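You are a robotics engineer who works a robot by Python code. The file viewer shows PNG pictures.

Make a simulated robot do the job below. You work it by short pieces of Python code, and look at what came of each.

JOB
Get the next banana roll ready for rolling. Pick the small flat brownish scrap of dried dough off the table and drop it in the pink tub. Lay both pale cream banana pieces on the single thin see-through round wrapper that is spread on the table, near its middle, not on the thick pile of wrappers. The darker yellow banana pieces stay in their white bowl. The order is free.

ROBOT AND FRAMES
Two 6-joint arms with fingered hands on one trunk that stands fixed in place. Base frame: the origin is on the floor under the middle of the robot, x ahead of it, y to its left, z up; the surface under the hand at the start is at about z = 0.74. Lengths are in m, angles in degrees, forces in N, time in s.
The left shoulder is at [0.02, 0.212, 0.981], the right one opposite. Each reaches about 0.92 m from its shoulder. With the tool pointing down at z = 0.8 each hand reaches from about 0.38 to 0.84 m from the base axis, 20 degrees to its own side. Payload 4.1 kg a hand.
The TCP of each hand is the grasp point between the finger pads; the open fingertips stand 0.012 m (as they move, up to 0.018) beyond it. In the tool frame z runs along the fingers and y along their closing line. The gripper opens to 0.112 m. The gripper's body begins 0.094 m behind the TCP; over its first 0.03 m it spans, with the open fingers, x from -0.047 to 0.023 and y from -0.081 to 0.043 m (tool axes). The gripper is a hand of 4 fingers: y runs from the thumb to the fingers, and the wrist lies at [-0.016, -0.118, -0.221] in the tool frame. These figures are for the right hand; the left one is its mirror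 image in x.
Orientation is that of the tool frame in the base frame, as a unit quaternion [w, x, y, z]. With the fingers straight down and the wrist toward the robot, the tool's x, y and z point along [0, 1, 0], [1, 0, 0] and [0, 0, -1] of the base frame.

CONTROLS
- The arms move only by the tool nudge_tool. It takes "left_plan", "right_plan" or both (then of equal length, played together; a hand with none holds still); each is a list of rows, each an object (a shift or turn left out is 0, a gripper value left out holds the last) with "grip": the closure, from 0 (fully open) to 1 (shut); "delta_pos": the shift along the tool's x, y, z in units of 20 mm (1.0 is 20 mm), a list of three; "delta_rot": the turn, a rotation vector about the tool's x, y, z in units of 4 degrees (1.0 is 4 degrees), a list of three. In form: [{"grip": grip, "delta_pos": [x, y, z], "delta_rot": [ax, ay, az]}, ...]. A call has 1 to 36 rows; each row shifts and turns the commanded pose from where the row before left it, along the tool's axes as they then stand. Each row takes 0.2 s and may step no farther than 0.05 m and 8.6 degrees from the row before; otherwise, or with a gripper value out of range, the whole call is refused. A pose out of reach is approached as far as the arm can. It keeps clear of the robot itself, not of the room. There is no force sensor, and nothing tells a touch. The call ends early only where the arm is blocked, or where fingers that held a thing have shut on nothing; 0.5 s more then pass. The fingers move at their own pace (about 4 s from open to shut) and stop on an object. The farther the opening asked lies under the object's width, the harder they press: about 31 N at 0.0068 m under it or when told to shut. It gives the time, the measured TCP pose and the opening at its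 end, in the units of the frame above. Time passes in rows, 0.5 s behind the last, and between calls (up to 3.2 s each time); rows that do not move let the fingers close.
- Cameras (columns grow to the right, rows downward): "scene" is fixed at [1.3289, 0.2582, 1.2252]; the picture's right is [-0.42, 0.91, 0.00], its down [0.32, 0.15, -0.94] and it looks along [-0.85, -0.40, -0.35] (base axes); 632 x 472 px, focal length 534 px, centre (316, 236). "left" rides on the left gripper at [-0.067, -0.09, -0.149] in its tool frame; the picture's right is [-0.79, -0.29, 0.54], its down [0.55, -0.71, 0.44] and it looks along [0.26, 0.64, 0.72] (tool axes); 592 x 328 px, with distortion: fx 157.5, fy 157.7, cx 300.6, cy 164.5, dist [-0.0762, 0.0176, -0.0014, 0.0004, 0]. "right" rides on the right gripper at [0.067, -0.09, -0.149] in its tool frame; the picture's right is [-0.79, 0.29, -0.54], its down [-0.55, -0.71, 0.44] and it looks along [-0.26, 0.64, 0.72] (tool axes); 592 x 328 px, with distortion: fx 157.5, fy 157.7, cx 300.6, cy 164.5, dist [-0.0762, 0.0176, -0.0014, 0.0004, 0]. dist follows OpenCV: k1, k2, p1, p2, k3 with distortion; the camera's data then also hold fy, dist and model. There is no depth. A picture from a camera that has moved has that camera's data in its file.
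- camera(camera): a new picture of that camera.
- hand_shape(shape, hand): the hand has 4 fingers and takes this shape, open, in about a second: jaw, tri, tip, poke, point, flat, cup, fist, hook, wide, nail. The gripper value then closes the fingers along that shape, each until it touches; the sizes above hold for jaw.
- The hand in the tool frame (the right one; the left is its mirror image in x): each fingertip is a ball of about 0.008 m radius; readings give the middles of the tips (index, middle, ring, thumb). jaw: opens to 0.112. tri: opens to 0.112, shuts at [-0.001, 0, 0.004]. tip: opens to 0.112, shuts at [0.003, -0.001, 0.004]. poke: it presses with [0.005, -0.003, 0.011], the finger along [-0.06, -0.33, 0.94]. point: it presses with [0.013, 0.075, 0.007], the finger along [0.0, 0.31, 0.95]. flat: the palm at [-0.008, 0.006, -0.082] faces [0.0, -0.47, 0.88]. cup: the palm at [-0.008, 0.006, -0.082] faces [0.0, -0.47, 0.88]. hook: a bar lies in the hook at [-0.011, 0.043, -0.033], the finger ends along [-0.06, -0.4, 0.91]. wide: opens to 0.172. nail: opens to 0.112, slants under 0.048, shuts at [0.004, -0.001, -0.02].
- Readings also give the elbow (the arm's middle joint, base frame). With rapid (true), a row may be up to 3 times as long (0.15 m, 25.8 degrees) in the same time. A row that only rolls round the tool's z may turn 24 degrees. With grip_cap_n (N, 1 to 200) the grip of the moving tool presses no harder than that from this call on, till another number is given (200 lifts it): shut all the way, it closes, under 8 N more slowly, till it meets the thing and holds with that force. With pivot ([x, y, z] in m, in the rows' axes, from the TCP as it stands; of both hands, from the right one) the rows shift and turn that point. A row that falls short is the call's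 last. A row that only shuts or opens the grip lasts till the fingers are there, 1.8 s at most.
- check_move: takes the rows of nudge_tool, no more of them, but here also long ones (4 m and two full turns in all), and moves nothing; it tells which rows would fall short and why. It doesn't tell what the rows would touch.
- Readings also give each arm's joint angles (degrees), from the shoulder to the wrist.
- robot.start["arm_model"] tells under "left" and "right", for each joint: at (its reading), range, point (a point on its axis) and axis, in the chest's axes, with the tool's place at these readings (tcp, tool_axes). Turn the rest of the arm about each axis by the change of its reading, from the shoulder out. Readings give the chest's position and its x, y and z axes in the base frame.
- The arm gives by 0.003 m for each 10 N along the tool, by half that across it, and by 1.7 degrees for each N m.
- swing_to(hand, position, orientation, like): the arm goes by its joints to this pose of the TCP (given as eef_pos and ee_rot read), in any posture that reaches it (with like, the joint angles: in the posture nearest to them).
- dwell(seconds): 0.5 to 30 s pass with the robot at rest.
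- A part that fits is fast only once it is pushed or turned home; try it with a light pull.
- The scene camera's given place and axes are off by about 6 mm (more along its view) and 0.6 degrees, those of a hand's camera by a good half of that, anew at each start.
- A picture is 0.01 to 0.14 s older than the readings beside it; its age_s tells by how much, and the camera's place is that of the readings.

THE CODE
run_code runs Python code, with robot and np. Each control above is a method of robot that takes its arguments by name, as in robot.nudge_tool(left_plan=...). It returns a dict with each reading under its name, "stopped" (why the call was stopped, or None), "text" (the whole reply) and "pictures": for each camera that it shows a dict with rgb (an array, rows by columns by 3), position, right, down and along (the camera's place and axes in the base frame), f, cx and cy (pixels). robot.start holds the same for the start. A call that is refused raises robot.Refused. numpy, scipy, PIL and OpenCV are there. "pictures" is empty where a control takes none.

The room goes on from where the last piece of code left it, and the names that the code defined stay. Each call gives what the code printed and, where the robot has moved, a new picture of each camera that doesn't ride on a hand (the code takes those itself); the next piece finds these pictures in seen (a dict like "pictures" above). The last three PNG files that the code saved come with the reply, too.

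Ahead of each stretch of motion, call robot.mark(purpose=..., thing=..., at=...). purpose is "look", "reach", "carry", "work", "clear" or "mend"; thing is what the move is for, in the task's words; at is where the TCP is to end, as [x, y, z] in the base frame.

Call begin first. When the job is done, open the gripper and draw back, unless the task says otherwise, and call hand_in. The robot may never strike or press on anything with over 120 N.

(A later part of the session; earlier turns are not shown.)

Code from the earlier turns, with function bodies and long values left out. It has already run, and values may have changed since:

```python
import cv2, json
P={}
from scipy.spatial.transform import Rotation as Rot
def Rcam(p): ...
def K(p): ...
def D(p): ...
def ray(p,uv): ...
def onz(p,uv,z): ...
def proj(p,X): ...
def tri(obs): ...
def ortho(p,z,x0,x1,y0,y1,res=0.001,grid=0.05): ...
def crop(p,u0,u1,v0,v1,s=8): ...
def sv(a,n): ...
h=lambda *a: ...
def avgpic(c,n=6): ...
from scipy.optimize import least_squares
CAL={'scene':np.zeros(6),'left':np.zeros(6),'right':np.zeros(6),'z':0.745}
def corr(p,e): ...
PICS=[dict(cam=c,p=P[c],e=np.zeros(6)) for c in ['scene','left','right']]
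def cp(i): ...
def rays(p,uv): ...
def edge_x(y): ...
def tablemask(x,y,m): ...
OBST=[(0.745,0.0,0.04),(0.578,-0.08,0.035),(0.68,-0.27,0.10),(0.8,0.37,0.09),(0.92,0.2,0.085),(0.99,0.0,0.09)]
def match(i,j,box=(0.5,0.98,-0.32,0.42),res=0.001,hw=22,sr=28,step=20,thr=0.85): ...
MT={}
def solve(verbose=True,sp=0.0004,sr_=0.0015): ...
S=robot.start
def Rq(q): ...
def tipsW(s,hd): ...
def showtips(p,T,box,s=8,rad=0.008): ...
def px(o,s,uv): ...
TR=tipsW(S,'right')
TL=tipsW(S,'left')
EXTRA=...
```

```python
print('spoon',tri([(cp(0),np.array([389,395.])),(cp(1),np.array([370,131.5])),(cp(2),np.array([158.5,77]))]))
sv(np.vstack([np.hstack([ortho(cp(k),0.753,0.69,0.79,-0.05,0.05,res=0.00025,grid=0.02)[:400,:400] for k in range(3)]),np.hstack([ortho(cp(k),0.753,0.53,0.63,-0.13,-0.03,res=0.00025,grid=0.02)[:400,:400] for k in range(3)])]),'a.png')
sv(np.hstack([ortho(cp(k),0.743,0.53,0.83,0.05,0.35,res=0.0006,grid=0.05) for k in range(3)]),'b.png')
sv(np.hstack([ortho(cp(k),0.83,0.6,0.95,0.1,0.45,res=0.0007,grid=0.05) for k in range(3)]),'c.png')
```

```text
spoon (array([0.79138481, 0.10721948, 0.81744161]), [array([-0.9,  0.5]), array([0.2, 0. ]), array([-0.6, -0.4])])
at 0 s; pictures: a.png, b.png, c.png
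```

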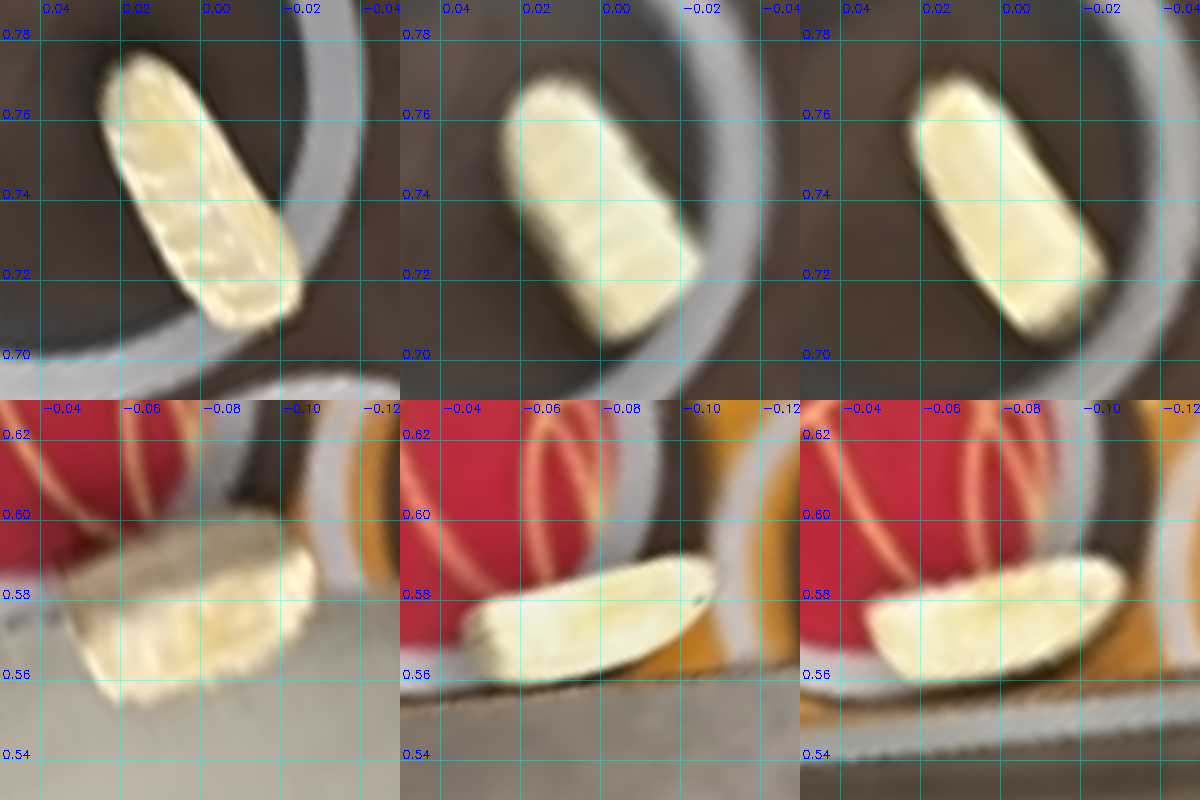

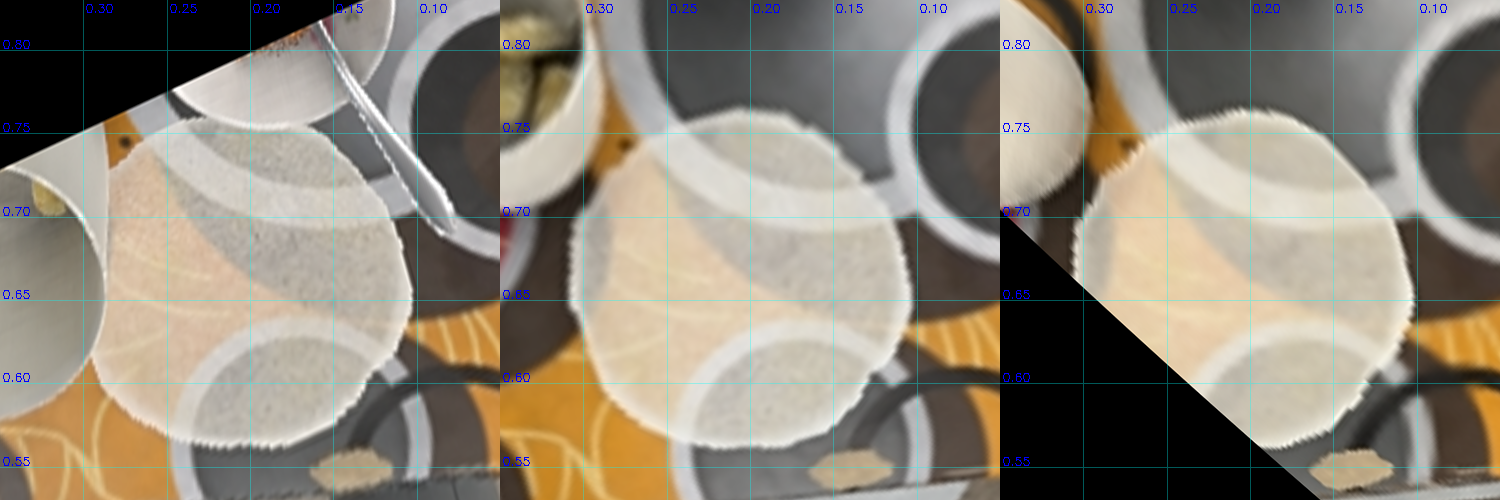

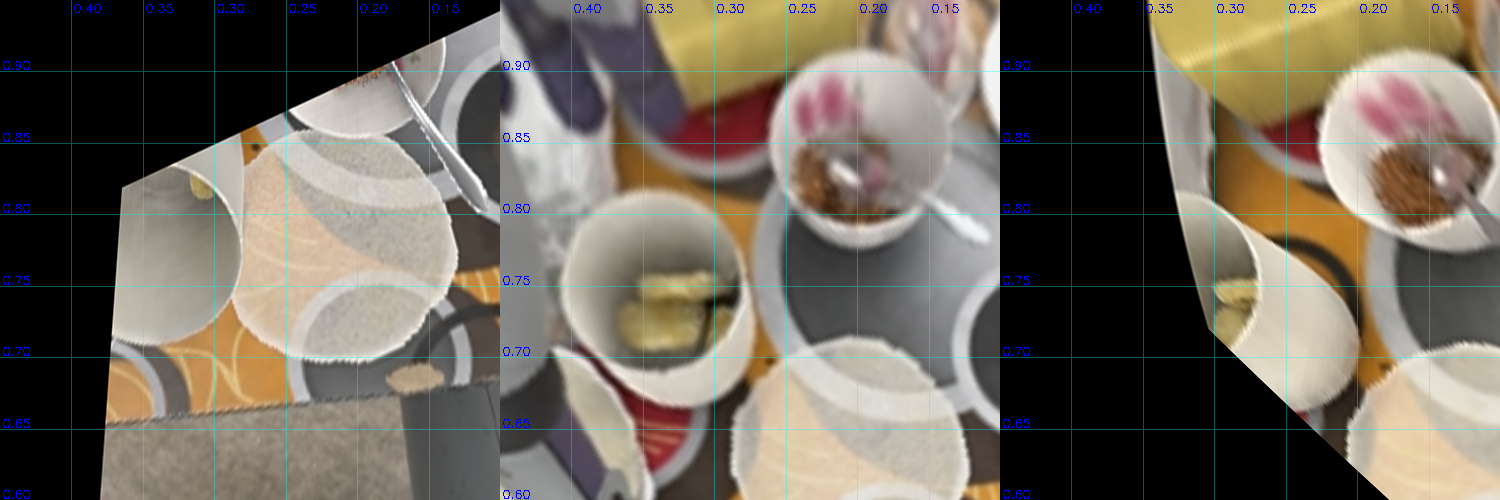

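```python
from scipy.special import comb
R0=np.array([[0,1,0],[1,0,0],[0,0,-1.]])
def Ry(yaw): return Rot.from_euler('z',yaw,degrees=True).as_matrix()@R0
CMD={hd:[np.array(S[hd+'_eef_pos']),R0.copy(),0.0] for hd in ['left','right']}
LAST=S
def gw(w): return float(np.clip(1-w/0.112,0,1))
def plan(hd,ctrl,R1=None,grip=None,n=None,vmax=0.032,rspan=(0,0.9),gspan=(0,0.7),start=None):
    p0,Ra,g0=start or CMD[hd]; R1=Ra if R1 is None else R1
    C=np.vstack([p0]+[np.array(c,float) for c in ctrl]); m=len(C)-1
    u=np.linspace(0,1,600); B=np.array([comb(m,k)*u**k*(1-u)**(m-k) for k in range(m+1)]).T@C
    L=np.r_[0,np.cumsum(np.linalg.norm(np.diff(B,axis=0),axis=1)+1e-12)]
    rv=Rot.from_matrix(Ra.T@R1).as_rotvec()
    if n is None: n=int(max(2,np.ceil(1.5*L[-1]/vmax),np.ceil(1.5*np.degrees(np.linalg.norm(rv))/7.5/(rspan[1]-rspan[0]))))
    sm=lambda t:(lambda t:3*t*t-2*t**3)(np.clip(t,0,1))
    rows=[];p=p0;R=Ra
    for k in range(1,n+1):
        t=k/n; q=np.array([np.interp(sm(t)*L[-1],L,B[:,a]) for a in range(3)])
        Rn=Ra@Rot.from_rotvec(rv*sm((t-rspan[0])/(rspan[1]-rspan[0]))).as_matrix()
        row={'delta_pos':(R.T@(q-p)/0.02).tolist(),'delta_rot':(np.degrees(Rot.from_matrix(R.T@Rn).as_rotvec())/4).tolist()}
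        if grip is not None and t>gspan[0]: row['grip']=float(grip)
        rows.append(row);p=q;R=Rn
    return rows,[p,R,g0 if grip is None else grip]
def rep(hd,r=None):
    r=r or LAST
    print('t',r['time_s'],'stopped',r['stopped'],'pos',r[hd+'_eef_pos'],'cmd',CMD[hd][0].round(4),'roterr',np.degrees(Rot.from_matrix(CMD[hd][1].T@Rq(r[hd+'_ee_rot'])).as_rotvec()).round(2),'w',r[hd+'_grip_width'])
    print(' tips',r[hd+'_fingertips'],'\n world',tipsW(r,hd).round(4).tolist(),'\n joints',r[hd+'_joint angles'])
def go(hd,pl,**kw):
    global LAST
    rows,end=pl
    LAST=robot.nudge_tool(**{hd+'_plan':rows},**kw); CMD[hd]=end; rep(hd)
    if LAST['stopped']: print(LAST['text'])
    return LAST
def chk(hd,poses):
    p,R,_=CMD[hd];rows=[]
    for q,Rn in poses:
        q=np.array(q);rows.append({'delta_pos':(R.T@(q-p)/0.02).tolist(),'delta_rot':(np.degrees(Rot.from_matrix(R.T@Rn).as_rotvec())/4).tolist()});p=q;R=Rn
    print(robot.check_move(**{hd+'_plan':rows})['text'])
chk('left',[((0.737,0.001,0.82),Ry(-60)),((0.737,0.001,0.76),Ry(-60)),((0.72,0.02,0.83),Ry(-60)),((0.64,0.21,0.83),Ry(0)),((0.64,0.21,0.76),Ry(0)),((0.55,0.45,1.0),Ry(0))])
chk('right',[((0.574,-0.073,0.82),Ry(15)),((0.574,-0.073,0.76),Ry(15)),((0.548,0.14,0.76),Ry(6)),((0.548,0.14,0.73),Ry(6)),((0.6,0,0.92),Ry(6)),((0.685,-0.26,0.9),Ry(0))])
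```

```text
left hand would fall short: row 1, 2, 3 (row 1: the arm is stretched; short by 0.033 m and 5.0 degrees; another posture of the arm reaches the last pose)
left fingertips at the last pose, as now bent (base frame): [[0.613, 0.438, 0.995], [0.614, 0.461, 0.995], [0.614, 0.484, 0.999], [0.486, 0.45, 0.997]]
every row is in reach
right fingertips at the last pose, as now bent (base frame): [[0.749, -0.248, 0.896], [0.75, -0.271, 0.896], [0.75, -0.294, 0.9], [0.622, -0.26, 0.898]]
at 0 s; pictures: scene
```

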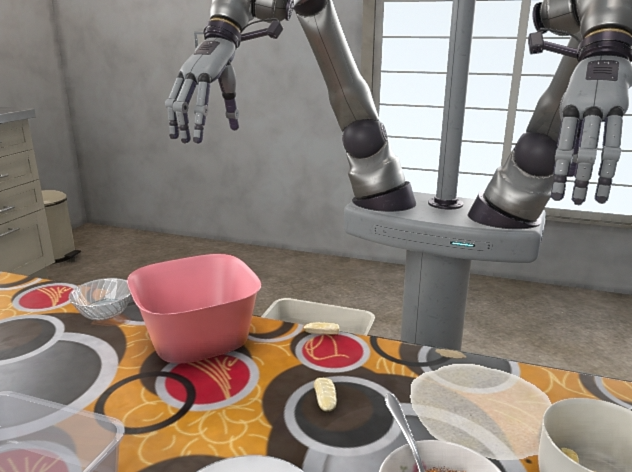

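```python
def RL(yaw,ly=0,lx=0): return Ry(yaw)@Rot.from_euler('y',ly,degrees=True).as_matrix()@Rot.from_euler('x',lx,degrees=True).as_matrix()
for yaw,ly in [(-60,8),(-60,11),(-60,14),(-55,6),(-55,9),(-50,5),(-50,8),(-45,5)]:
    R=RL(yaw,ly); w=np.array([0.737,0.001,0.76])+R@[0.016,-0.118,-0.221]
    print(yaw,ly,w.round(3),np.linalg.norm(w-[0.02,0.212,0.981]).round(3))
    chk('left',[(np.array([0.737,0.001,0.76])-R[:,2]*0.06,R),((0.737,0.001,0.76),R)])
sv(np.hstack([crop(P['scene'],305,345,372,417,10),crop(P['left'],400,440,112,157,10),crop(P['right'],160,200,103,148,10)]),'a.png')
```

```text
-60 8 [0.665 0.096 0.981] 0.655
every row is in reach
left fingertips at the last pose, as now bent (base frame): [[0.759, -0.059, 0.754], [0.779, -0.049, 0.757], [0.799, -0.037, 0.764], [0.706, 0.057, 0.757]]
-60 11 [0.655 0.09  0.98 ] 0.647
every row is in reach
left fingertips at the last pose, as now bent (base frame): [[0.759, -0.059, 0.753], [0.779, -0.048, 0.757], [0.798, -0.038, 0.766], [0.706, 0.057, 0.757]]
-60 14 [0.645 0.084 0.978] 0.638
every row is in reach
left fingertips at the last pose, as now bent (base frame): [[0.76, -0.059, 0.752], [0.779, -0.048, 0.758], [0.798, -0.038, 0.767], [0.706, 0.057, 0.757]]
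-55 6 [0.663 0.094 0.981] 0.654
every row is in reach
left fingertips at the last pose, as now bent (base frame): [[0.764, -0.057, 0.754], [0.783, -0.045, 0.756], [0.802, -0.032, 0.763], [0.701, 0.054, 0.757]]
-55 9 [0.654 0.087 0.981] 0.646
every row is in reach
left fingertips at the last pose, as now bent (base frame): [[0.764, -0.057, 0.753], [0.784, -0.045, 0.757], [0.802, -0.032, 0.765], [0.701, 0.054, 0.757]]
-50 5 [0.659 0.089 0.982] 0.65
every row is in reach
left fingertips at the last pose, as now bent (base frame): [[0.769, -0.055, 0.754], [0.787, -0.041, 0.756], [0.804, -0.026, 0.762], [0.696, 0.05, 0.757]]
-50 8 [0.65  0.082 0.981] 0.643
every row is in reach
left fingertips at the last pose, as now bent (base frame): [[0.769, -0.054, 0.754], [0.787, -0.041, 0.757], [0.804, -0.026, 0.764], [0.696, 0.05, 0.757]]
-45 5 [0.651 0.082 0.982] 0.644
every row is in reach
left fingertips at the last pose, as now bent (base frame): [[0.774, -0.052, 0.754], [0.791, -0.036, 0.756], [0.807, -0.02, 0.762], [0.692, 0.047, 0.757]]
at 0 s; pictures: scene, a.png
```

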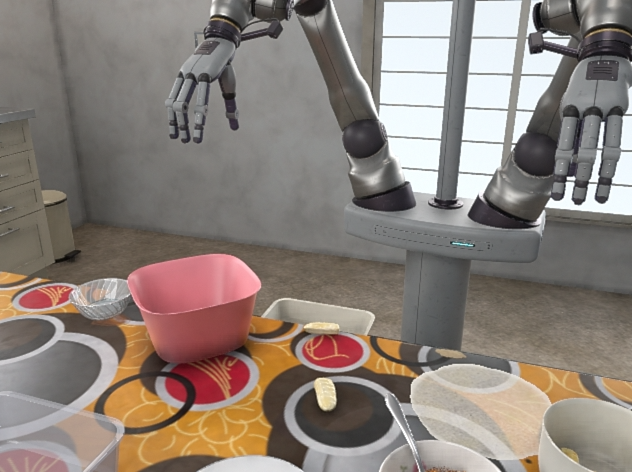

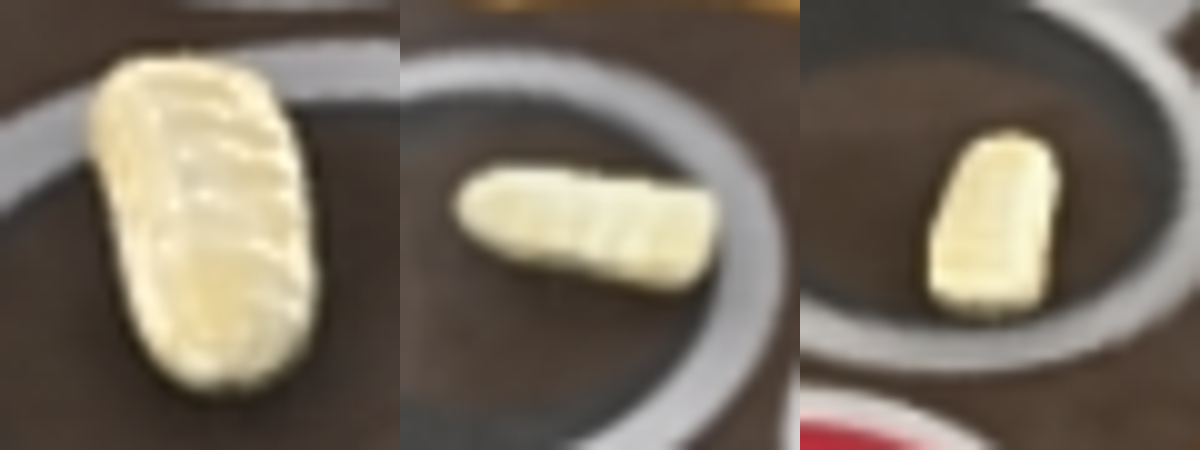

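```python
RB2=RL(-54,8); B2=np.array([0.737,0.001,0.762])
pre=B2-RB2[:,2]*0.045
pl=plan('left',[(0.67,0.01,0.95),pre],RB2,grip=gw(0.042),gspan=(0,1))
t=robot.check_move(left_plan=pl[0])['text'];print(len(pl[0]),t)
assert 'every row' in t
robot.mark(purpose='reach',thing='far pale cream banana piece',at=pre.tolist())
r=robot.hand_shape(shape='tri',hand='left'); rep('left',r)
go('left',pl)
def snap(hd):
    p=avgpic(hd,4); PICS.append(dict(cam=hd,p=p,e=np.zeros(6),st=LAST)); return len(PICS)-1
i=snap('left')
sv(showtips(cp(i),tipsW(LAST,'left'),(150,470,60,300),4),'a.png')
```

```text
20 every row is in reach
left fingertips at the last pose, as now bent (base frame): [[0.76, -0.06, 0.8], [0.779, -0.047, 0.803], [0.797, -0.034, 0.811], [0.695, 0.05, 0.804]]
t 0.9 stopped None pos [0.5886, 0.2693, 1.0599] cmd [0.5886 0.2693 1.0599] roterr [-0.08  0.08  0.  ] w 0.1118
 tips [[-0.0129, 0.0627, 0.0043], [0.0108, 0.0645, 0.0036], [0.0277, -0.0182, -0.0368], [-0.0004, -0.0645, 0.0021]] 
 world [[0.6513, 0.2564, 1.0557], [0.6531, 0.2801, 1.0564], [0.5703, 0.2969, 1.0967], [0.5241, 0.2689, 1.0577]] 
 joints [-10.6, 19.8, 0.0, 91.0, -36.8, 39.4, 26.6]
t 5.3 stopped None pos [0.7323, -0.0026, 0.8048] cmd [ 0.7319 -0.0027  0.8066] roterr [-0.03 -0.06 -0.22] w 0.0408
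 tips [[-0.0085, 0.0283, 0.0053], [0.0109, 0.0283, 0.0044], [0.0269, -0.0216, -0.046], [-0.0007, -0.0296, 0.0033]] 
 world [[0.7428, -0.03, 0.7984], [0.7582, -0.0187, 0.802], [0.7359, 0.0269, 0.8541], [0.7146, 0.0211, 0.8014]] 
 joints [-17.7, 73.6, 0.0, 38.5, -1.4, 40.3, -42.6]
at 5 s; pictures: scene, a.png
```

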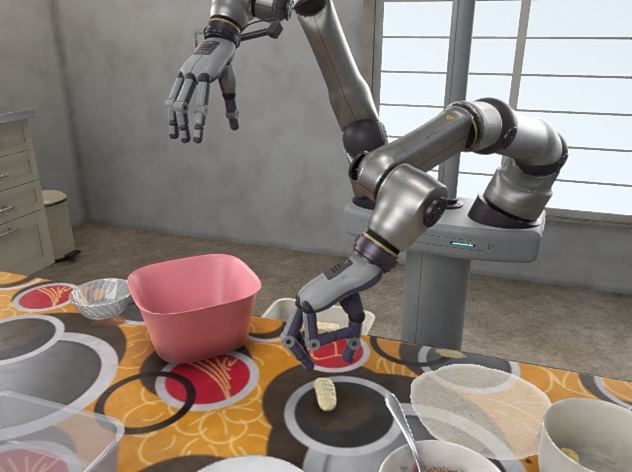

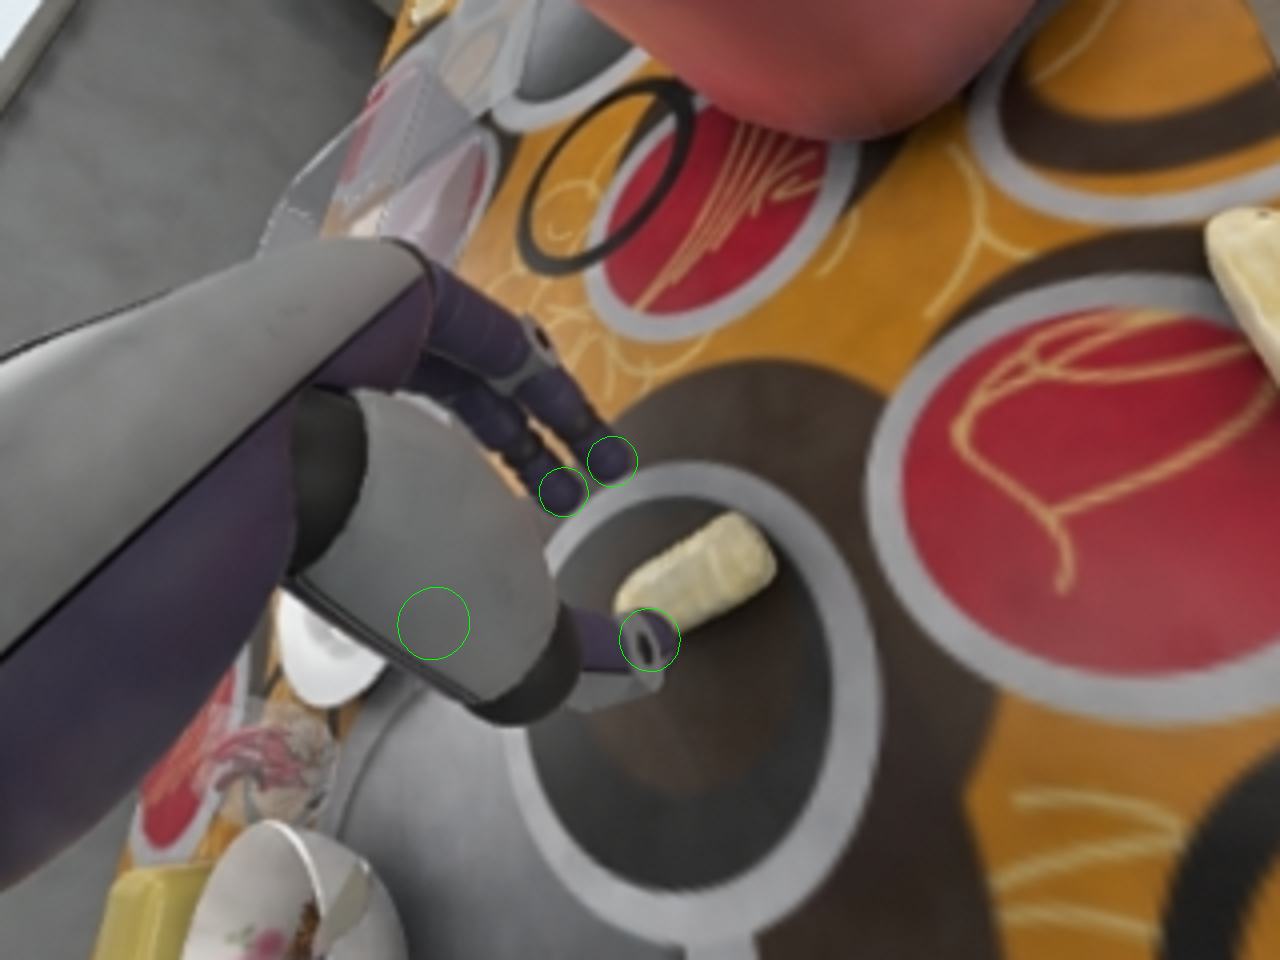

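```python
# camera mount from the start pictures
MOUNT={}
for hd,sg in [('left',-1),('right',1)]:
    Rt=Rq(S[hd+'_ee_rot']); MOUNT[hd]=(Rt.T@(P[hd]['position']-S[hd+'_eef_pos']),Rt.T@Rcam(P[hd]))
    print(MOUNT[hd][0])
def tcp_from(p,hd):
    Rt=Rcam(p)@MOUNT[hd][1].T; return p['position']-Rt@MOUNT[hd][0],Rt
print(tcp_from(PICS[3]['p'],'left')[0])
for j in [0,1,2]: MT[j,3]=match(j,3,sr=8,step=15)
solve()
sv(np.hstack([ortho(cp(k),CAL['z']+0.011,0.69,0.79,-0.05,0.05,res=0.00025,grid=0.02)[:400,:400] for k in [0,2,3]]),'a.png')
sc=avgpic('scene',4)
sv(showtips(corr(sc,CAL['scene']),tipsW(LAST,'left'),(270,380,320,420),9),'b.png')
```

```text
[-0.06728994 -0.08868994 -0.14862092]
[ 0.0653 -0.0898 -0.1488]
[ 0.73328513 -0.00186138  0.80616596]
(0, 1) 148 med err mm 0.29
(0, 2) 109 med err mm 0.31
(1, 2) 105 med err mm 0.3
(0, 3) 127 med err mm 0.34
(1, 3) 125 med err mm 0.33
(2, 3) 75 med err mm 0.3
extra 0 [0.4 0.2]
extra 0 [ 0.5 -0.1]
extra 0 [0.2 0.1]
extra 0 [-0.1 -0.1]
extra 0 [-1.1  0.5]
extra 0 [ 0.1 -0.3]
extra 0 [ 0.3 -1. ]
extra 1 [0.6 0.5]
extra 1 [-0.3  0.2]
extra 1 [-1.5 -1.1]
extra 2 [-0.5  0.1]
extra 2 [-0.2  0.2]
extra 2 [ 1.6 -1.5]
scene [ -0.3 -10.2   4.7] [-0.5   0.11 -0.12]
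left [ 1.6  1.4 -0.5] [-0.43  0.09  0.17]
right [3.3 2.5 6. ] [ 0.1   0.15 -0.15]
z 0.7416758727644606 +- 0.0005322488689466677
at 5 s; pictures: a.png, b.png
```

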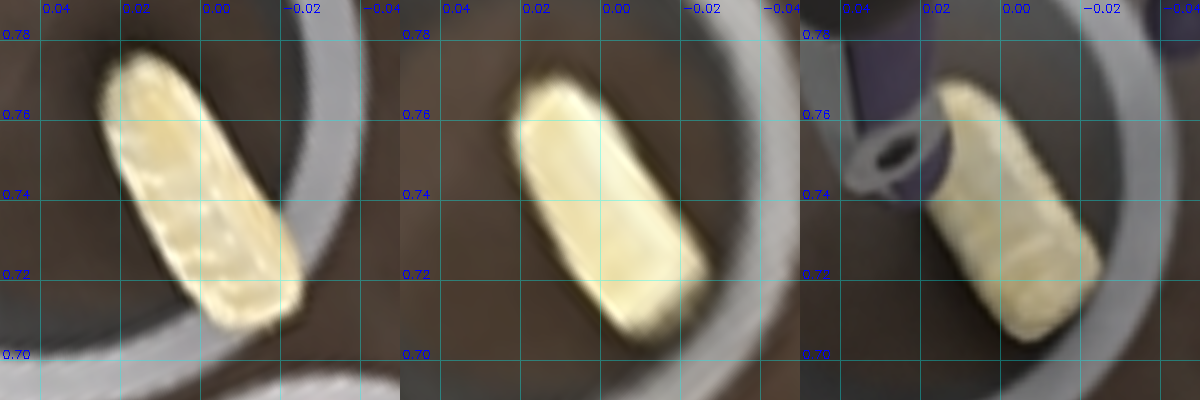

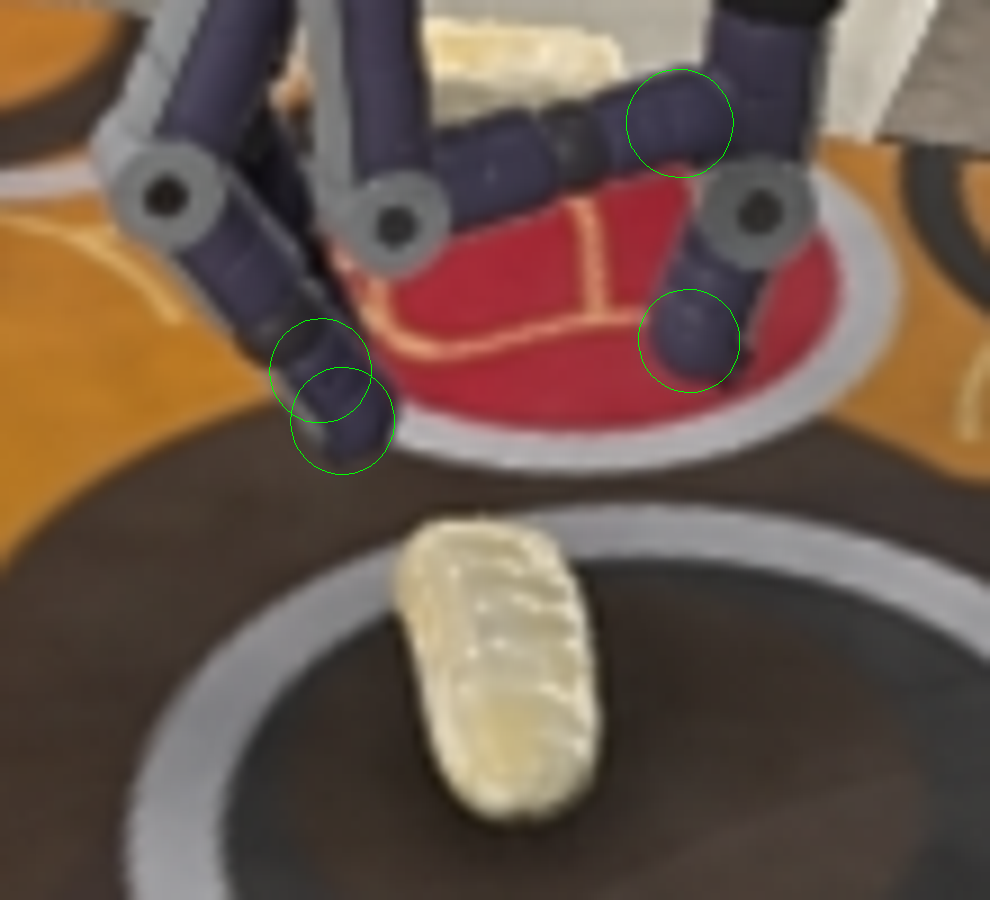

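```python
RB2=RL(-55,5.5,-2.5); B2=np.array([0.7355,-0.0002,0.7567])
pl=plan('left',[(0.735,-0.0005,0.78),B2],RB2,n=6,rspan=(0,0.7))
t=robot.check_move(left_plan=pl[0])['text'];print(t)
assert 'every row' in t
robot.mark(purpose='reach',thing='far pale cream banana piece',at=B2.tolist())
rows=pl[0]+[{'grip':1.0}]; pl[1][2]=1.0
go('left',(rows,pl[1]),grip_cap_n=4)
i=snap('left')
sv(showtips(cp(i),tipsW(LAST,'left'),(240,400,130,260),7),'a.png')
sc=avgpic('scene',4)
sv(crop(sc,270,380,340,430,9),'b.png')
```

```text
every row is in reach
left fingertips at the last pose, as now bent (base frame): [[0.746, -0.029, 0.751], [0.761, -0.016, 0.754], [0.741, 0.033, 0.803], [0.719, 0.025, 0.752]]
t 8.3 stopped None pos [0.7353, 0.0008, 0.7565] cmd [ 7.355e-01 -2.000e-04  7.567e-01] roterr [-0.03  0.2   0.15] w 0.0212
 tips [[-0.0081, 0.0172, 0.0047], [0.0103, 0.0182, 0.004], [0.0271, -0.0234, -0.0532], [0.0001, -0.022, 0.0032]] 
 world [[0.7389, -0.0179, 0.7518], [0.7545, -0.0082, 0.7543], [0.7385, 0.0343, 0.8111], [0.7232, 0.019, 0.7524]] 
 joints [-14.4, 79.4, 0.0, 32.7, 6.6, 40.6, -51.3]
at 8 s; pictures: scene, a.png, b.png
```

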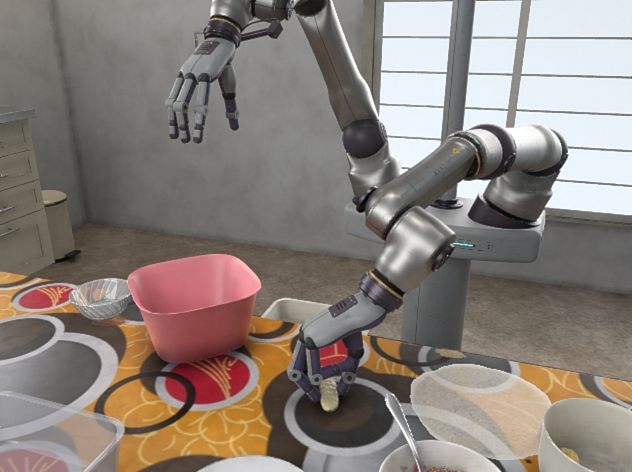

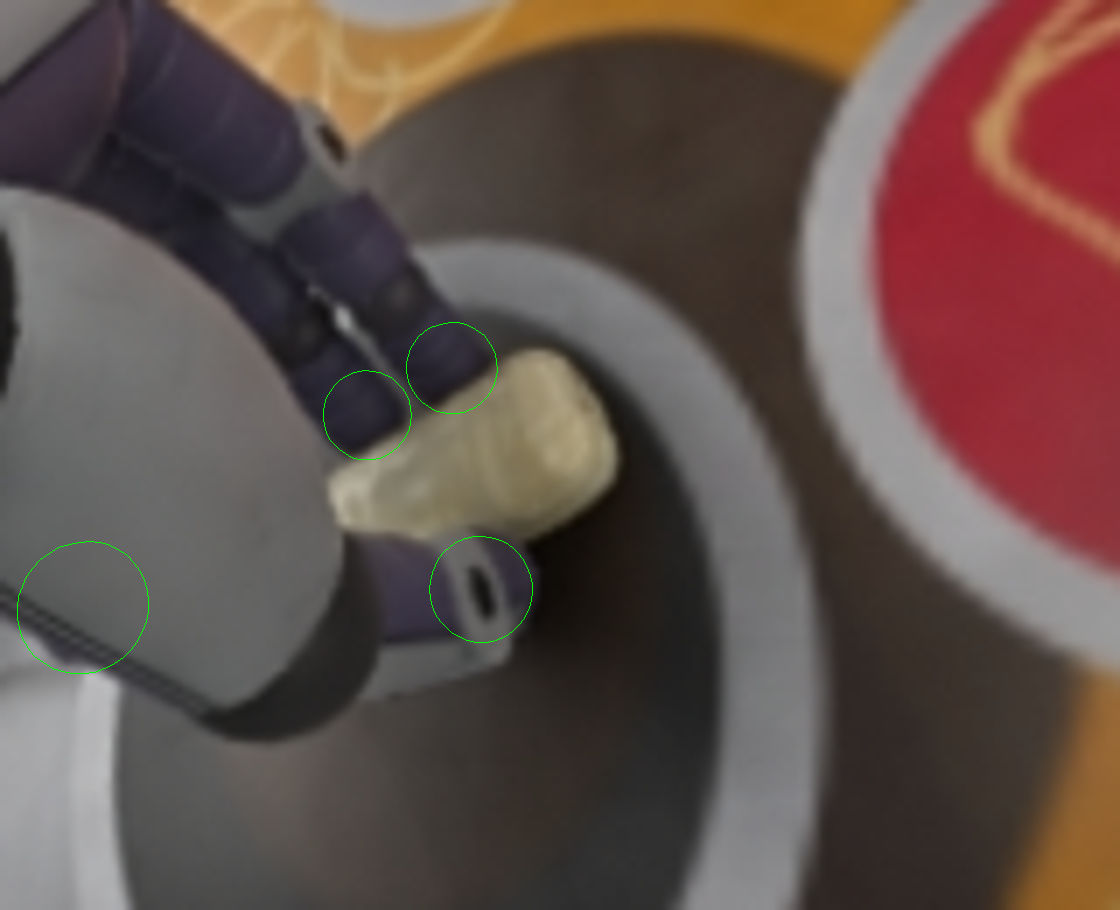

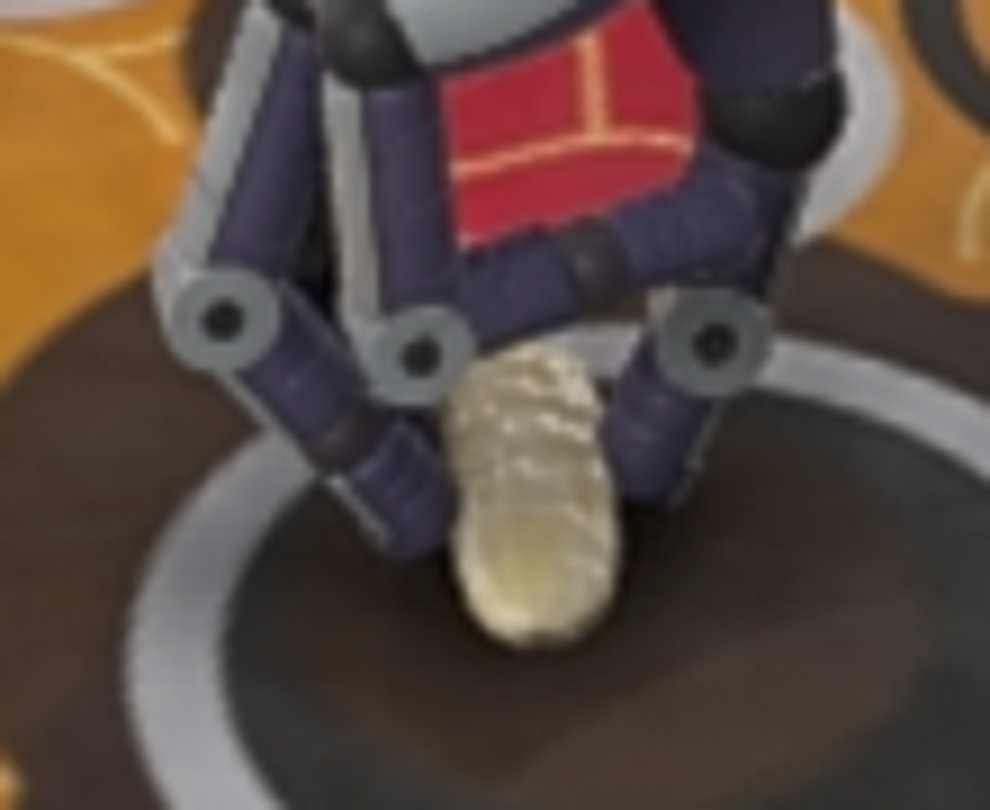

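```python
W2=np.array([0.642,0.205,0.7593]); RW2=RL(0,5.5,-2.5)
pl=plan('left',[(0.735,0,0.83),(0.62,0.06,0.82),(0.642,0.205,0.85),W2],RW2,n=18,rspan=(0.12,0.88))
t=robot.check_move(left_plan=pl[0])['text'];print(t)
assert 'every row' in t
robot.mark(purpose='carry',thing='far pale cream banana piece onto the thin wrapper',at=W2.tolist())
go('left',pl)
i=snap('left')
sv(showtips(cp(i),tipsW(LAST,'left'),(240,400,130,260),7),'a.png')
sc=avgpic('scene',4)
sv(crop(sc,410,560,340,460,7),'b.png')
```

```text
left hand would fall short: row 8, 9 (row 8: the arm can't take that pose from this posture; short by 0.011 m and 3.0 degrees; another posture of the arm reaches the last pose)
left fingertips at the last pose, as now bent (base frame): [[0.66, 0.198, 0.754], [0.661, 0.217, 0.756], [0.617, 0.227, 0.813], [0.621, 0.206, 0.755]]
Traceback (most recent call last):
  File "code12", line 5, in <module>
    assert 'every row' in t
           ^^^^^^^^^^^^^^^^
AssertionError
at 8 s; pictures: scene
```

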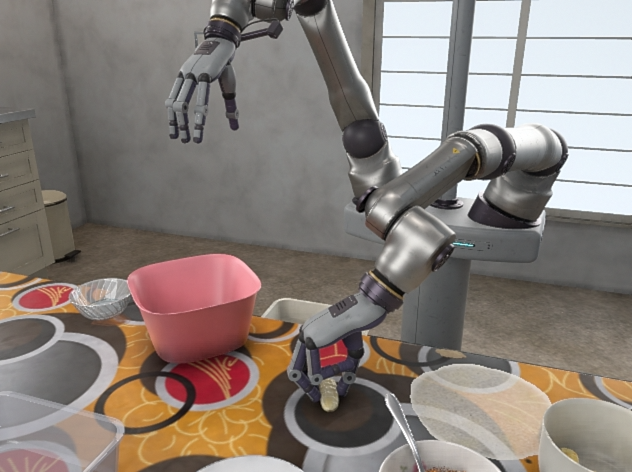

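```python
AM=S['arm_model']; CH=np.array([0,0,0.9814])
def fk(hd,q):
    m=AM[hd]; R=np.eye(3); t=np.zeros(3)
    for k in range(7):
        if k==2: continue
        a=np.array(m['axis'][k]);a/=np.linalg.norm(a);p=np.array(m['point'][k])
        Rk=Rot.from_rotvec(a*np.radians(q[k]-m['at'][k])).as_matrix()
        t=t+R@(p-Rk@p); R=R@Rk
    return CH+t+R@m['tcp'],R@np.array(m['tool_axes']).T
def ik(hd,p,R,q0):
    def f(v):
        a,b=fk(hd,np.insert(v,2,0)); return np.r_[(a-p)*10,Rot.from_matrix(R.T@b).as_rotvec()]
    s=least_squares(f,np.delete(q0,2),method='lm'); return np.insert(s.x,2,0),np.linalg.norm(s.fun)
def jpath(hd,pl,start=None,q=None,pr=True):
    p,R,_=start or CMD[hd]; q=np.array(LAST[hd+'_joint angles']) if q is None else q; out=[]
    for r in pl[0]:
        dp=R@np.array(r.get('delta_pos',[0,0,0]))*0.02; dr=np.radians(np.array(r.get('delta_rot',[0,0,0]))*4)
        for s in (0.33,0.66,1): q,e=ik(hd,p+dp*s,R@Rot.from_rotvec(dr*s).as_matrix(),q)
        p=p+dp;R=R@Rot.from_rotvec(dr).as_matrix(); out.append(q)
        if pr: print(p.round(3),q.round(0),round(e,4))
    return np.array(out)
np.set_printoptions(suppress=True,linewidth=160)
print(fk('left',LAST['left_joint angles'])[0])
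jpath('left',pl)
for yaw,ly,lx in [(0,5.5,-2.5),(-20,5.5,-2.5),(-40,5.5,-2.5),(-55,5.5,-2.5),(-70,5.5,-2.5)]:
    print(yaw); Q=jpath('left',plan('left',[(0.735,0,0.82),(0.64,0.06,0.81),(0.642,0.205,0.83),W2],RL(yaw,ly,lx),n=16,rspan=(0.3,0.9)),pr=False); print(Q[:,4].round(0),Q[:,5].round(0),Q[-1].round(0))
```

```text
[0.73613266 0.00011566 0.75618428]
[ 0.735 -0.     0.759] [-15.  79.   0.  33.   6.  41. -51.] 0.0
[0.735 0.    0.767] [-15.  78.   0.  34.   6.  41. -51.] 0.0
[0.731 0.002 0.778] [-15.  75.   0.  38.   6.  39. -50.] 0.0
[0.723 0.008 0.79 ] [-16.  71.   0.  46.   4.  35. -46.] 0.0
[0.712 0.018 0.801] [-16.  66.   0.  56.   1.  28. -41.] 0.0
[0.698 0.031 0.81 ] [-16.  61.   0.  67.  -6.  21. -31.] 0.0
[0.685 0.049 0.816] [-16.  56.   0.  80. -24.  13. -10.] 0.0
[0.672 0.069 0.82 ] [  -8.   51.    0.   95. -101.    4.   66.] 0.0
[0.661 0.091 0.823] [  -5.   49.    0.   99. -121.    7.   89.] 0.0
[0.652 0.114 0.823] [  -4.   47.    0.  102. -127.   11.   98.] 0.0
[0.646 0.138 0.82 ] [  -2.   45.    0.  105. -129.   14.  104.] 0.0
[0.643 0.16  0.815] [  -1.   44.    0.  106. -130.   18.  108.] 0.0
[0.641 0.179 0.806] [   1.   45.    0.  107. -131.   20.  111.] 0.0
[0.641 0.193 0.794] [   2.   46.    0.  107. -132.   23.  114.] 0.0
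[0.642 0.201 0.781] [   3.   47.    0.  107. -134.   24.  117.] 0.0
[0.642 0.204 0.77 ] [   4.   48.    0.  107. -136.   25.  119.] 0.0
[0.642 0.205 0.762] [   4.   49.    0.  107. -138.   25.  120.] 0.0
[0.642 0.205 0.759] [   4.   49.    0.  107. -138.   25.  121.] 0.0
0
[   6.    6.    6.    7.    8.    8.    4.  -10. -143. -142. -139. -137. -136. -136. -138. -138.] [41. 41. 39. 36. 33. 28. 21. 12. -1.  6. 13. 18. 22. 25. 25. 25.] [   4.   49.    0.  107. -138.   25.  121.]
-20
[  6.   6.   6.   7.   8.   8.   7.   4.  -5. -33. -31. -27.  -4. 157. 155. 154.] [41. 41. 39. 36. 33. 29. 24. 19. 12.  4.  4.  3.  1. -2. -2. -2.] [  10.   50.    0.   89.  154.   -2. -194.]
-40
[ 6.  6.  6.  7.  8.  9. 10. 11. 11. 12. 13. 14. 15. 17. 19. 19.] [41. 41. 39. 36. 33. 30. 27. 24. 22. 20. 18. 16. 15. 14. 14. 14.] [  1.  51.   0.  84.  19.  14. -67.]
-55
[ 6.  6.  6.  7.  8. 10. 12. 14. 16. 18. 20. 22. 23. 24. 25. 25.] [41. 41. 39. 36. 33. 31. 29. 29. 29. 29. 30. 30. 31. 30. 30. 30.] [  4.  54.   0.  74.  25.  30. -85.]
-70
[ 6.  6.  6.  7.  8. 10. 13. 16. 19. 21. 22. 23. 24. 24. 24. 24.] [41. 41. 39. 36. 33. 32. 32. 33. 35. 38. 41. 44. 46. 47. 46. 46.] [  5.  58.   0.  63.  24.  46. -95.]
at 8 s; pictures: none, as the robot has not moved
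```

```python
W2=np.array([0.687,0.207,0.7593]); RW2=RL(6,5.5,-2.5)
for rs in [(0.05,0.6),(0.0,0.65),(0.05,0.7)]:
    pl=plan('left',[(0.735,0,0.85),(0.69,0.03,0.83),(0.675,0.207,0.86),W2],RW2,n=22,rspan=rs)
    Q=jpath('left',pl,pr=False); print(rs,Q[:,4].round(0),Q[:,5].round(0),max(np.linalg.norm(r['delta_rot'])*4 for r in pl[0]))
    print(robot.check_move(left_plan=pl[0])['text'])
st=CMD['right'];q=None
for c,R in [([(0.56,-0.08,0.97),(0.574,-0.073,0.757)],RL(15)),([(0.574,-0.073,0.83),(0.637,0.202,0.83),(0.637,0.202,0.759)],RL(6)),([(0.637,0.202,0.83),(0.548,0.14,0.83),(0.548,0.14,0.74)],RL(6)),([(0.548,0.14,0.92),(0.68,-0.2,0.95),(0.68,-0.26,0.88)],RL(0))]:
    p_=plan('right',c,R,start=st);Q=jpath('right',p_,start=st,q=q,pr=False);q=Q[-1];st=p_[1];print(Q[:,4].round(0),Q[:,5].round(0),q.round(0))
```

```text
(0.05, 0.6) [   6.    6.    3.   -3.  -14.  -33.  -62.  -80.  -88.  -91.  -93.  -95.  -98. -101. -105. -108. -112. -115. -117. -119. -120. -120.] [41. 40. 36. 30. 24. 19. 16. 18. 22. 26. 29. 31. 31. 29. 28. 27. 27. 26. 26. 26. 26. 26.] 7.519458827553783
every row is in reach
left fingertips at the last pose, as now bent (base frame): [[0.705, 0.202, 0.753], [0.704, 0.22, 0.756], [0.66, 0.226, 0.813], [0.666, 0.205, 0.754]]
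(0.0, 0.65) [   6.    4.   -0.   -7.  -19.  -38.  -63.  -79.  -88.  -92.  -94.  -96.  -98. -101. -105. -108. -112. -115. -117. -119. -120. -120.] [40. 36. 32. 27. 22. 18. 16. 18. 21. 24. 27. 29. 30. 29. 28. 27. 27. 26. 26. 26. 26. 26.] 6.372838858534986
every row is in reach
left fingertips at the last pose, as now bent (base frame): [[0.705, 0.202, 0.754], [0.704, 0.22, 0.756], [0.66, 0.226, 0.813], [0.666, 0.205, 0.755]]
(0.05, 0.7) [   6.    6.    4.   -0.   -7.  -18.  -37.  -64.  -83.  -92.  -96.  -98. -100. -102. -105. -108. -112. -115. -117. -119. -120. -120.] [41. 40. 37. 33. 28. 23. 17. 15. 16. 19. 22. 25. 27. 28. 28. 27. 27. 26. 26. 26. 26. 26.] 6.380348586813454
every row is in reach
left fingertips at the last pose, as now bent (base frame): [[0.705, 0.202, 0.753], [0.704, 0.221, 0.756], [0.66, 0.227, 0.813], [0.666, 0.206, 0.755]]
[ -35.  -35.  -37.  -39.  -42.  -46.  -51.  -57.  -66.  -77.  -91. -105. -118. -128. -137. -143. -147. -150. -152. -152.] [40. 39. 38. 36. 34. 32. 29. 26. 23. 20. 18. 17. 17. 17. 18. 19. 20. 20. 21. 21.] [  -4.   49.    0.  114. -152.   21.  133.]
[-151. -148. -143. -136. -128. -119. -111. -103.  -95.  -87.  -81.  -75.  -71.  -70.  -70.  -70.] [21. 21. 20. 21. 22. 23. 24. 25. 27. 29. 31. 33. 34. 35. 35. 35.] [-38.  79.   0.  64. -70.  35.  85.]
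[ -69.  -69.  -71.  -79.  -89. -100. -107. -111. -112.] [35. 35. 35. 33. 32. 32. 33. 33. 33.] [ -33.   65.    0.  102. -112.   33.  129.]
[-111. -110. -108. -105. -102.  -99.  -96.  -94.  -91.  -89.  -87.  -85.  -82.  -80.  -77.  -74.  -71.  -68.  -66.  -63.  -61.  -61.  -61.  -61.  -62.] [33. 33. 33. 33. 32. 32. 32. 32. 31. 30. 30. 29. 28. 27. 26. 25. 24. 24. 23. 22. 21. 21. 20. 19. 19.] [ -1.  41.   0.  91. -62.  19.  49.]
at 8 s; pictures: scene
```

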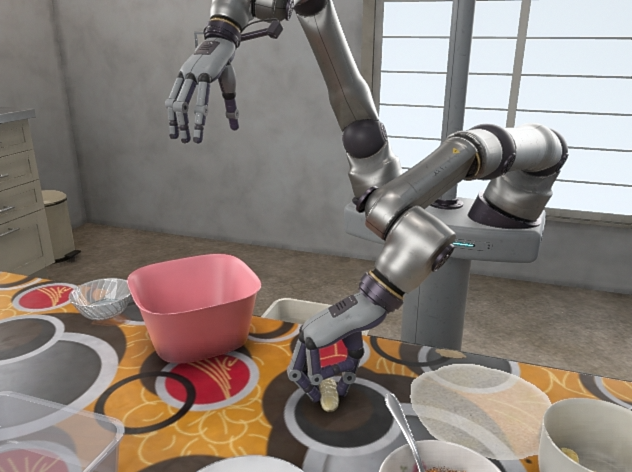

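```python
pl=plan('left',[(0.735,0,0.85),(0.69,0.03,0.83),(0.668,0.207,0.86),W2],RW2,n=23,rspan=(0.04,0.62))
t=robot.check_move(left_plan=pl[0])['text'];print(t)
assert 'every row' in t
robot.mark(purpose='carry',thing='far pale cream banana piece onto the thin wrapper',at=W2.tolist())
go('left',pl)
i=snap('left')
sv(showtips(cp(i),tipsW(LAST,'left'),(240,400,130,260),7),'a.png')
sc=avgpic('scene',4)
sv(crop(sc,410,560,340,460,7),'b.png')
```

```text
every row is in reach
left fingertips at the last pose, as now bent (base frame): [[0.706, 0.202, 0.753], [0.704, 0.22, 0.756], [0.66, 0.226, 0.813], [0.666, 0.205, 0.754]]
t 13.4 stopped None pos [0.687, 0.2065, 0.7572] cmd [0.687  0.207  0.7593] roterr [-0.06 -0.12  0.11] w 0.0206
 tips [[-0.0073, 0.0178, 0.0045], [0.0103, 0.0182, 0.004], [0.0267, -0.024, -0.0573], [0.0001, -0.022, 0.0032]] 
 world [[0.7056, 0.2015, 0.7528], [0.7042, 0.2189, 0.755], [0.6584, 0.225, 0.8156], [0.6652, 0.2048, 0.7531]] 
 joints [1.5, 54.4, 0.0, 96.4, -120.9, 26.2, 110.1]
at 13 s; pictures: scene, a.png, b.png
```

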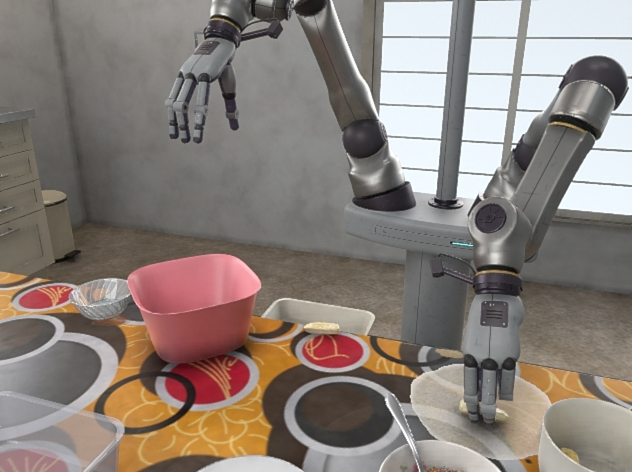

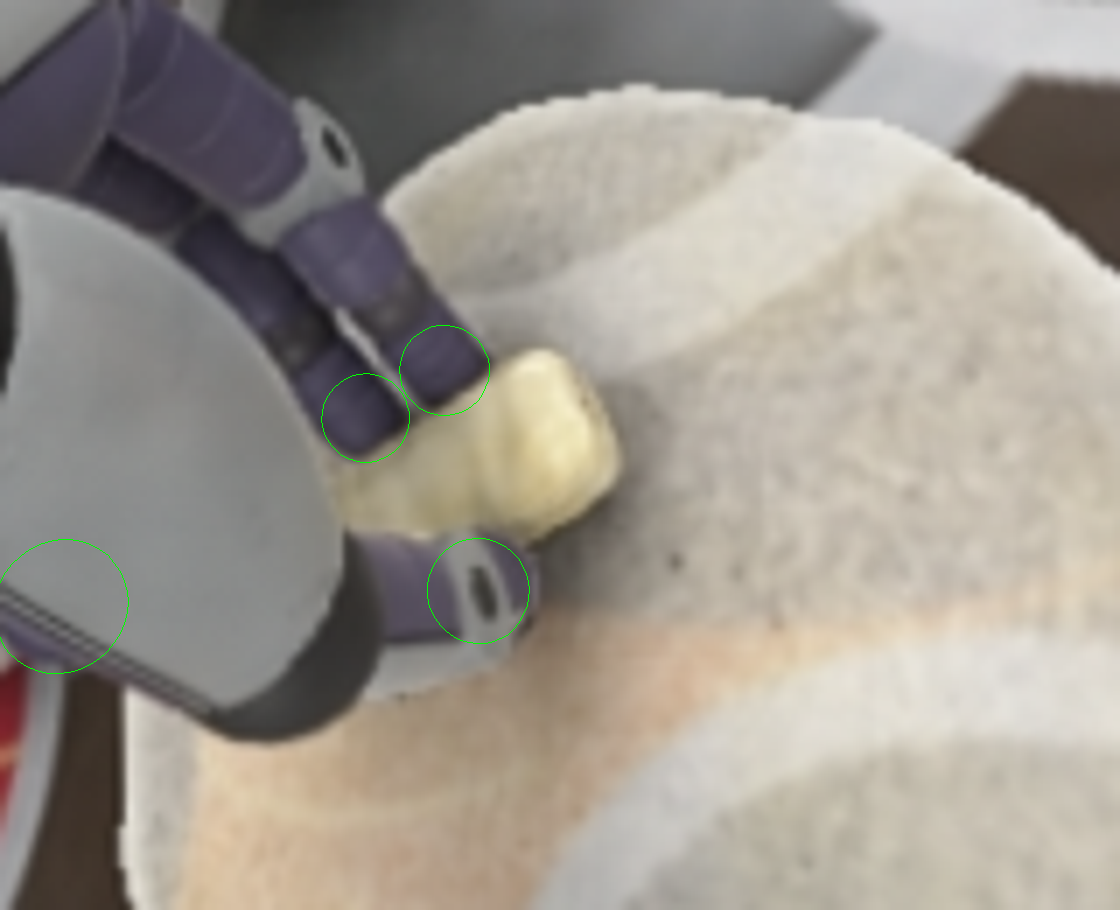

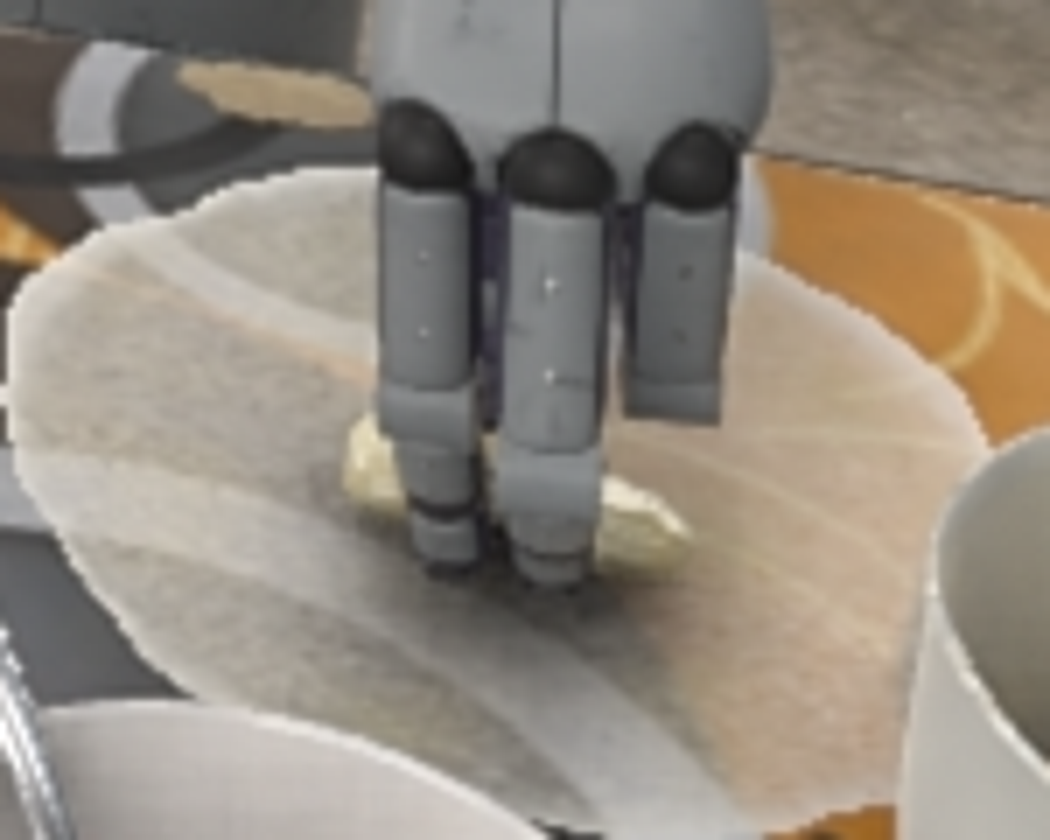

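```python
PARK=np.array([0.585,0.43,0.92])
pl=plan('left',[(0.685,0.205,0.88),(0.62,0.28,0.92),PARK],RL(6),n=14,rspan=(0.2,1))
rows=[{'grip':gw(0.042)}]+pl[0]
for r_ in rows[5:]: r_['grip']=0.0
pl[1][2]=0
t=robot.check_move(left_plan=rows)['text'];print(t)
assert 'every row' in t
robot.mark(purpose='clear',thing='first banana piece on the thin wrapper',at=PARK.tolist())
go('left',(rows,pl[1]))
RB1=RL(15,0,-2); pre=np.array([0.5755,-0.0715,0.80])
pl=plan('right',[(0.555,-0.09,0.98),pre],RB1,grip=gw(0.042),gspan=(0,1),n=18)
t=robot.check_move(right_plan=pl[0])['text'];print(t)
assert 'every row' in t
robot.mark(purpose='reach',thing='pale cream banana piece at the table edge',at=pre.tolist())
robot.hand_shape(shape='tri',hand='right')
go('right',pl)
il=snap('left'); ir=snap('right'); print(il,ir)
sv(showtips(cp(ir),tipsW(LAST,'right'),(100,420,80,320),4),'a.png')
sv(crop(PICS[il]['p'],280,592,60,328,4),'b.png')
sv(crop(PICS[5]['p'],350,592,150,328,5),'c.png')
```

```text
every row is in reach
left fingertips at the last pose, as now bent (base frame): [[0.603, 0.425, 0.914], [0.602, 0.443, 0.915], [0.559, 0.455, 0.976], [0.563, 0.428, 0.916]]
t 17.8 stopped None pos [0.5849, 0.4311, 0.918] cmd [0.585 0.43  0.92 ] roterr [-0.09  0.08  0.25] w 0.1076
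 tips [[-0.0118, 0.0632, 0.0043], [0.0107, 0.064, 0.0041], [0.0275, -0.022, -0.0457], [0.0005, -0.064, 0.0025]] 
 world [[0.649, 0.4257, 0.9138], [0.6475, 0.4482, 0.914], [0.5602, 0.4562, 0.9637], [0.5212, 0.4252, 0.9154]] 
 joints [13.2, 25.6, 0.0, 98.0, -37.9, 17.7, 18.3]
every row is in reach
right fingertips at the last pose, as now bent (base frame): [[0.634, -0.044, 0.799], [0.641, -0.066, 0.799], [0.647, -0.088, 0.803], [0.514, -0.088, 0.796]]
t 22.7 stopped None pos [0.5758, -0.0732, 0.7998] cmd [ 0.5755 -0.0715  0.8   ] roterr [0.28 0.02 0.21] w 0.0423
 tips [[0.009, 0.0293, 0.0039], [-0.0102, 0.0289, 0.0045], [-0.0271, -0.0211, -0.0449], [-0.0007, -0.0301, 0.0021]] 
 world [[0.6019, -0.057, 0.7968], [0.6065, -0.0757, 0.7962], [0.561, -0.1051, 0.844], [0.547, -0.0815, 0.7968]] 
 joints [-6.0, 44.0, 0.0, 116.0, -147.6, 19.7, 130.1]
6 7
at 23 s; pictures: scene, a.png, b.png, c.png
```

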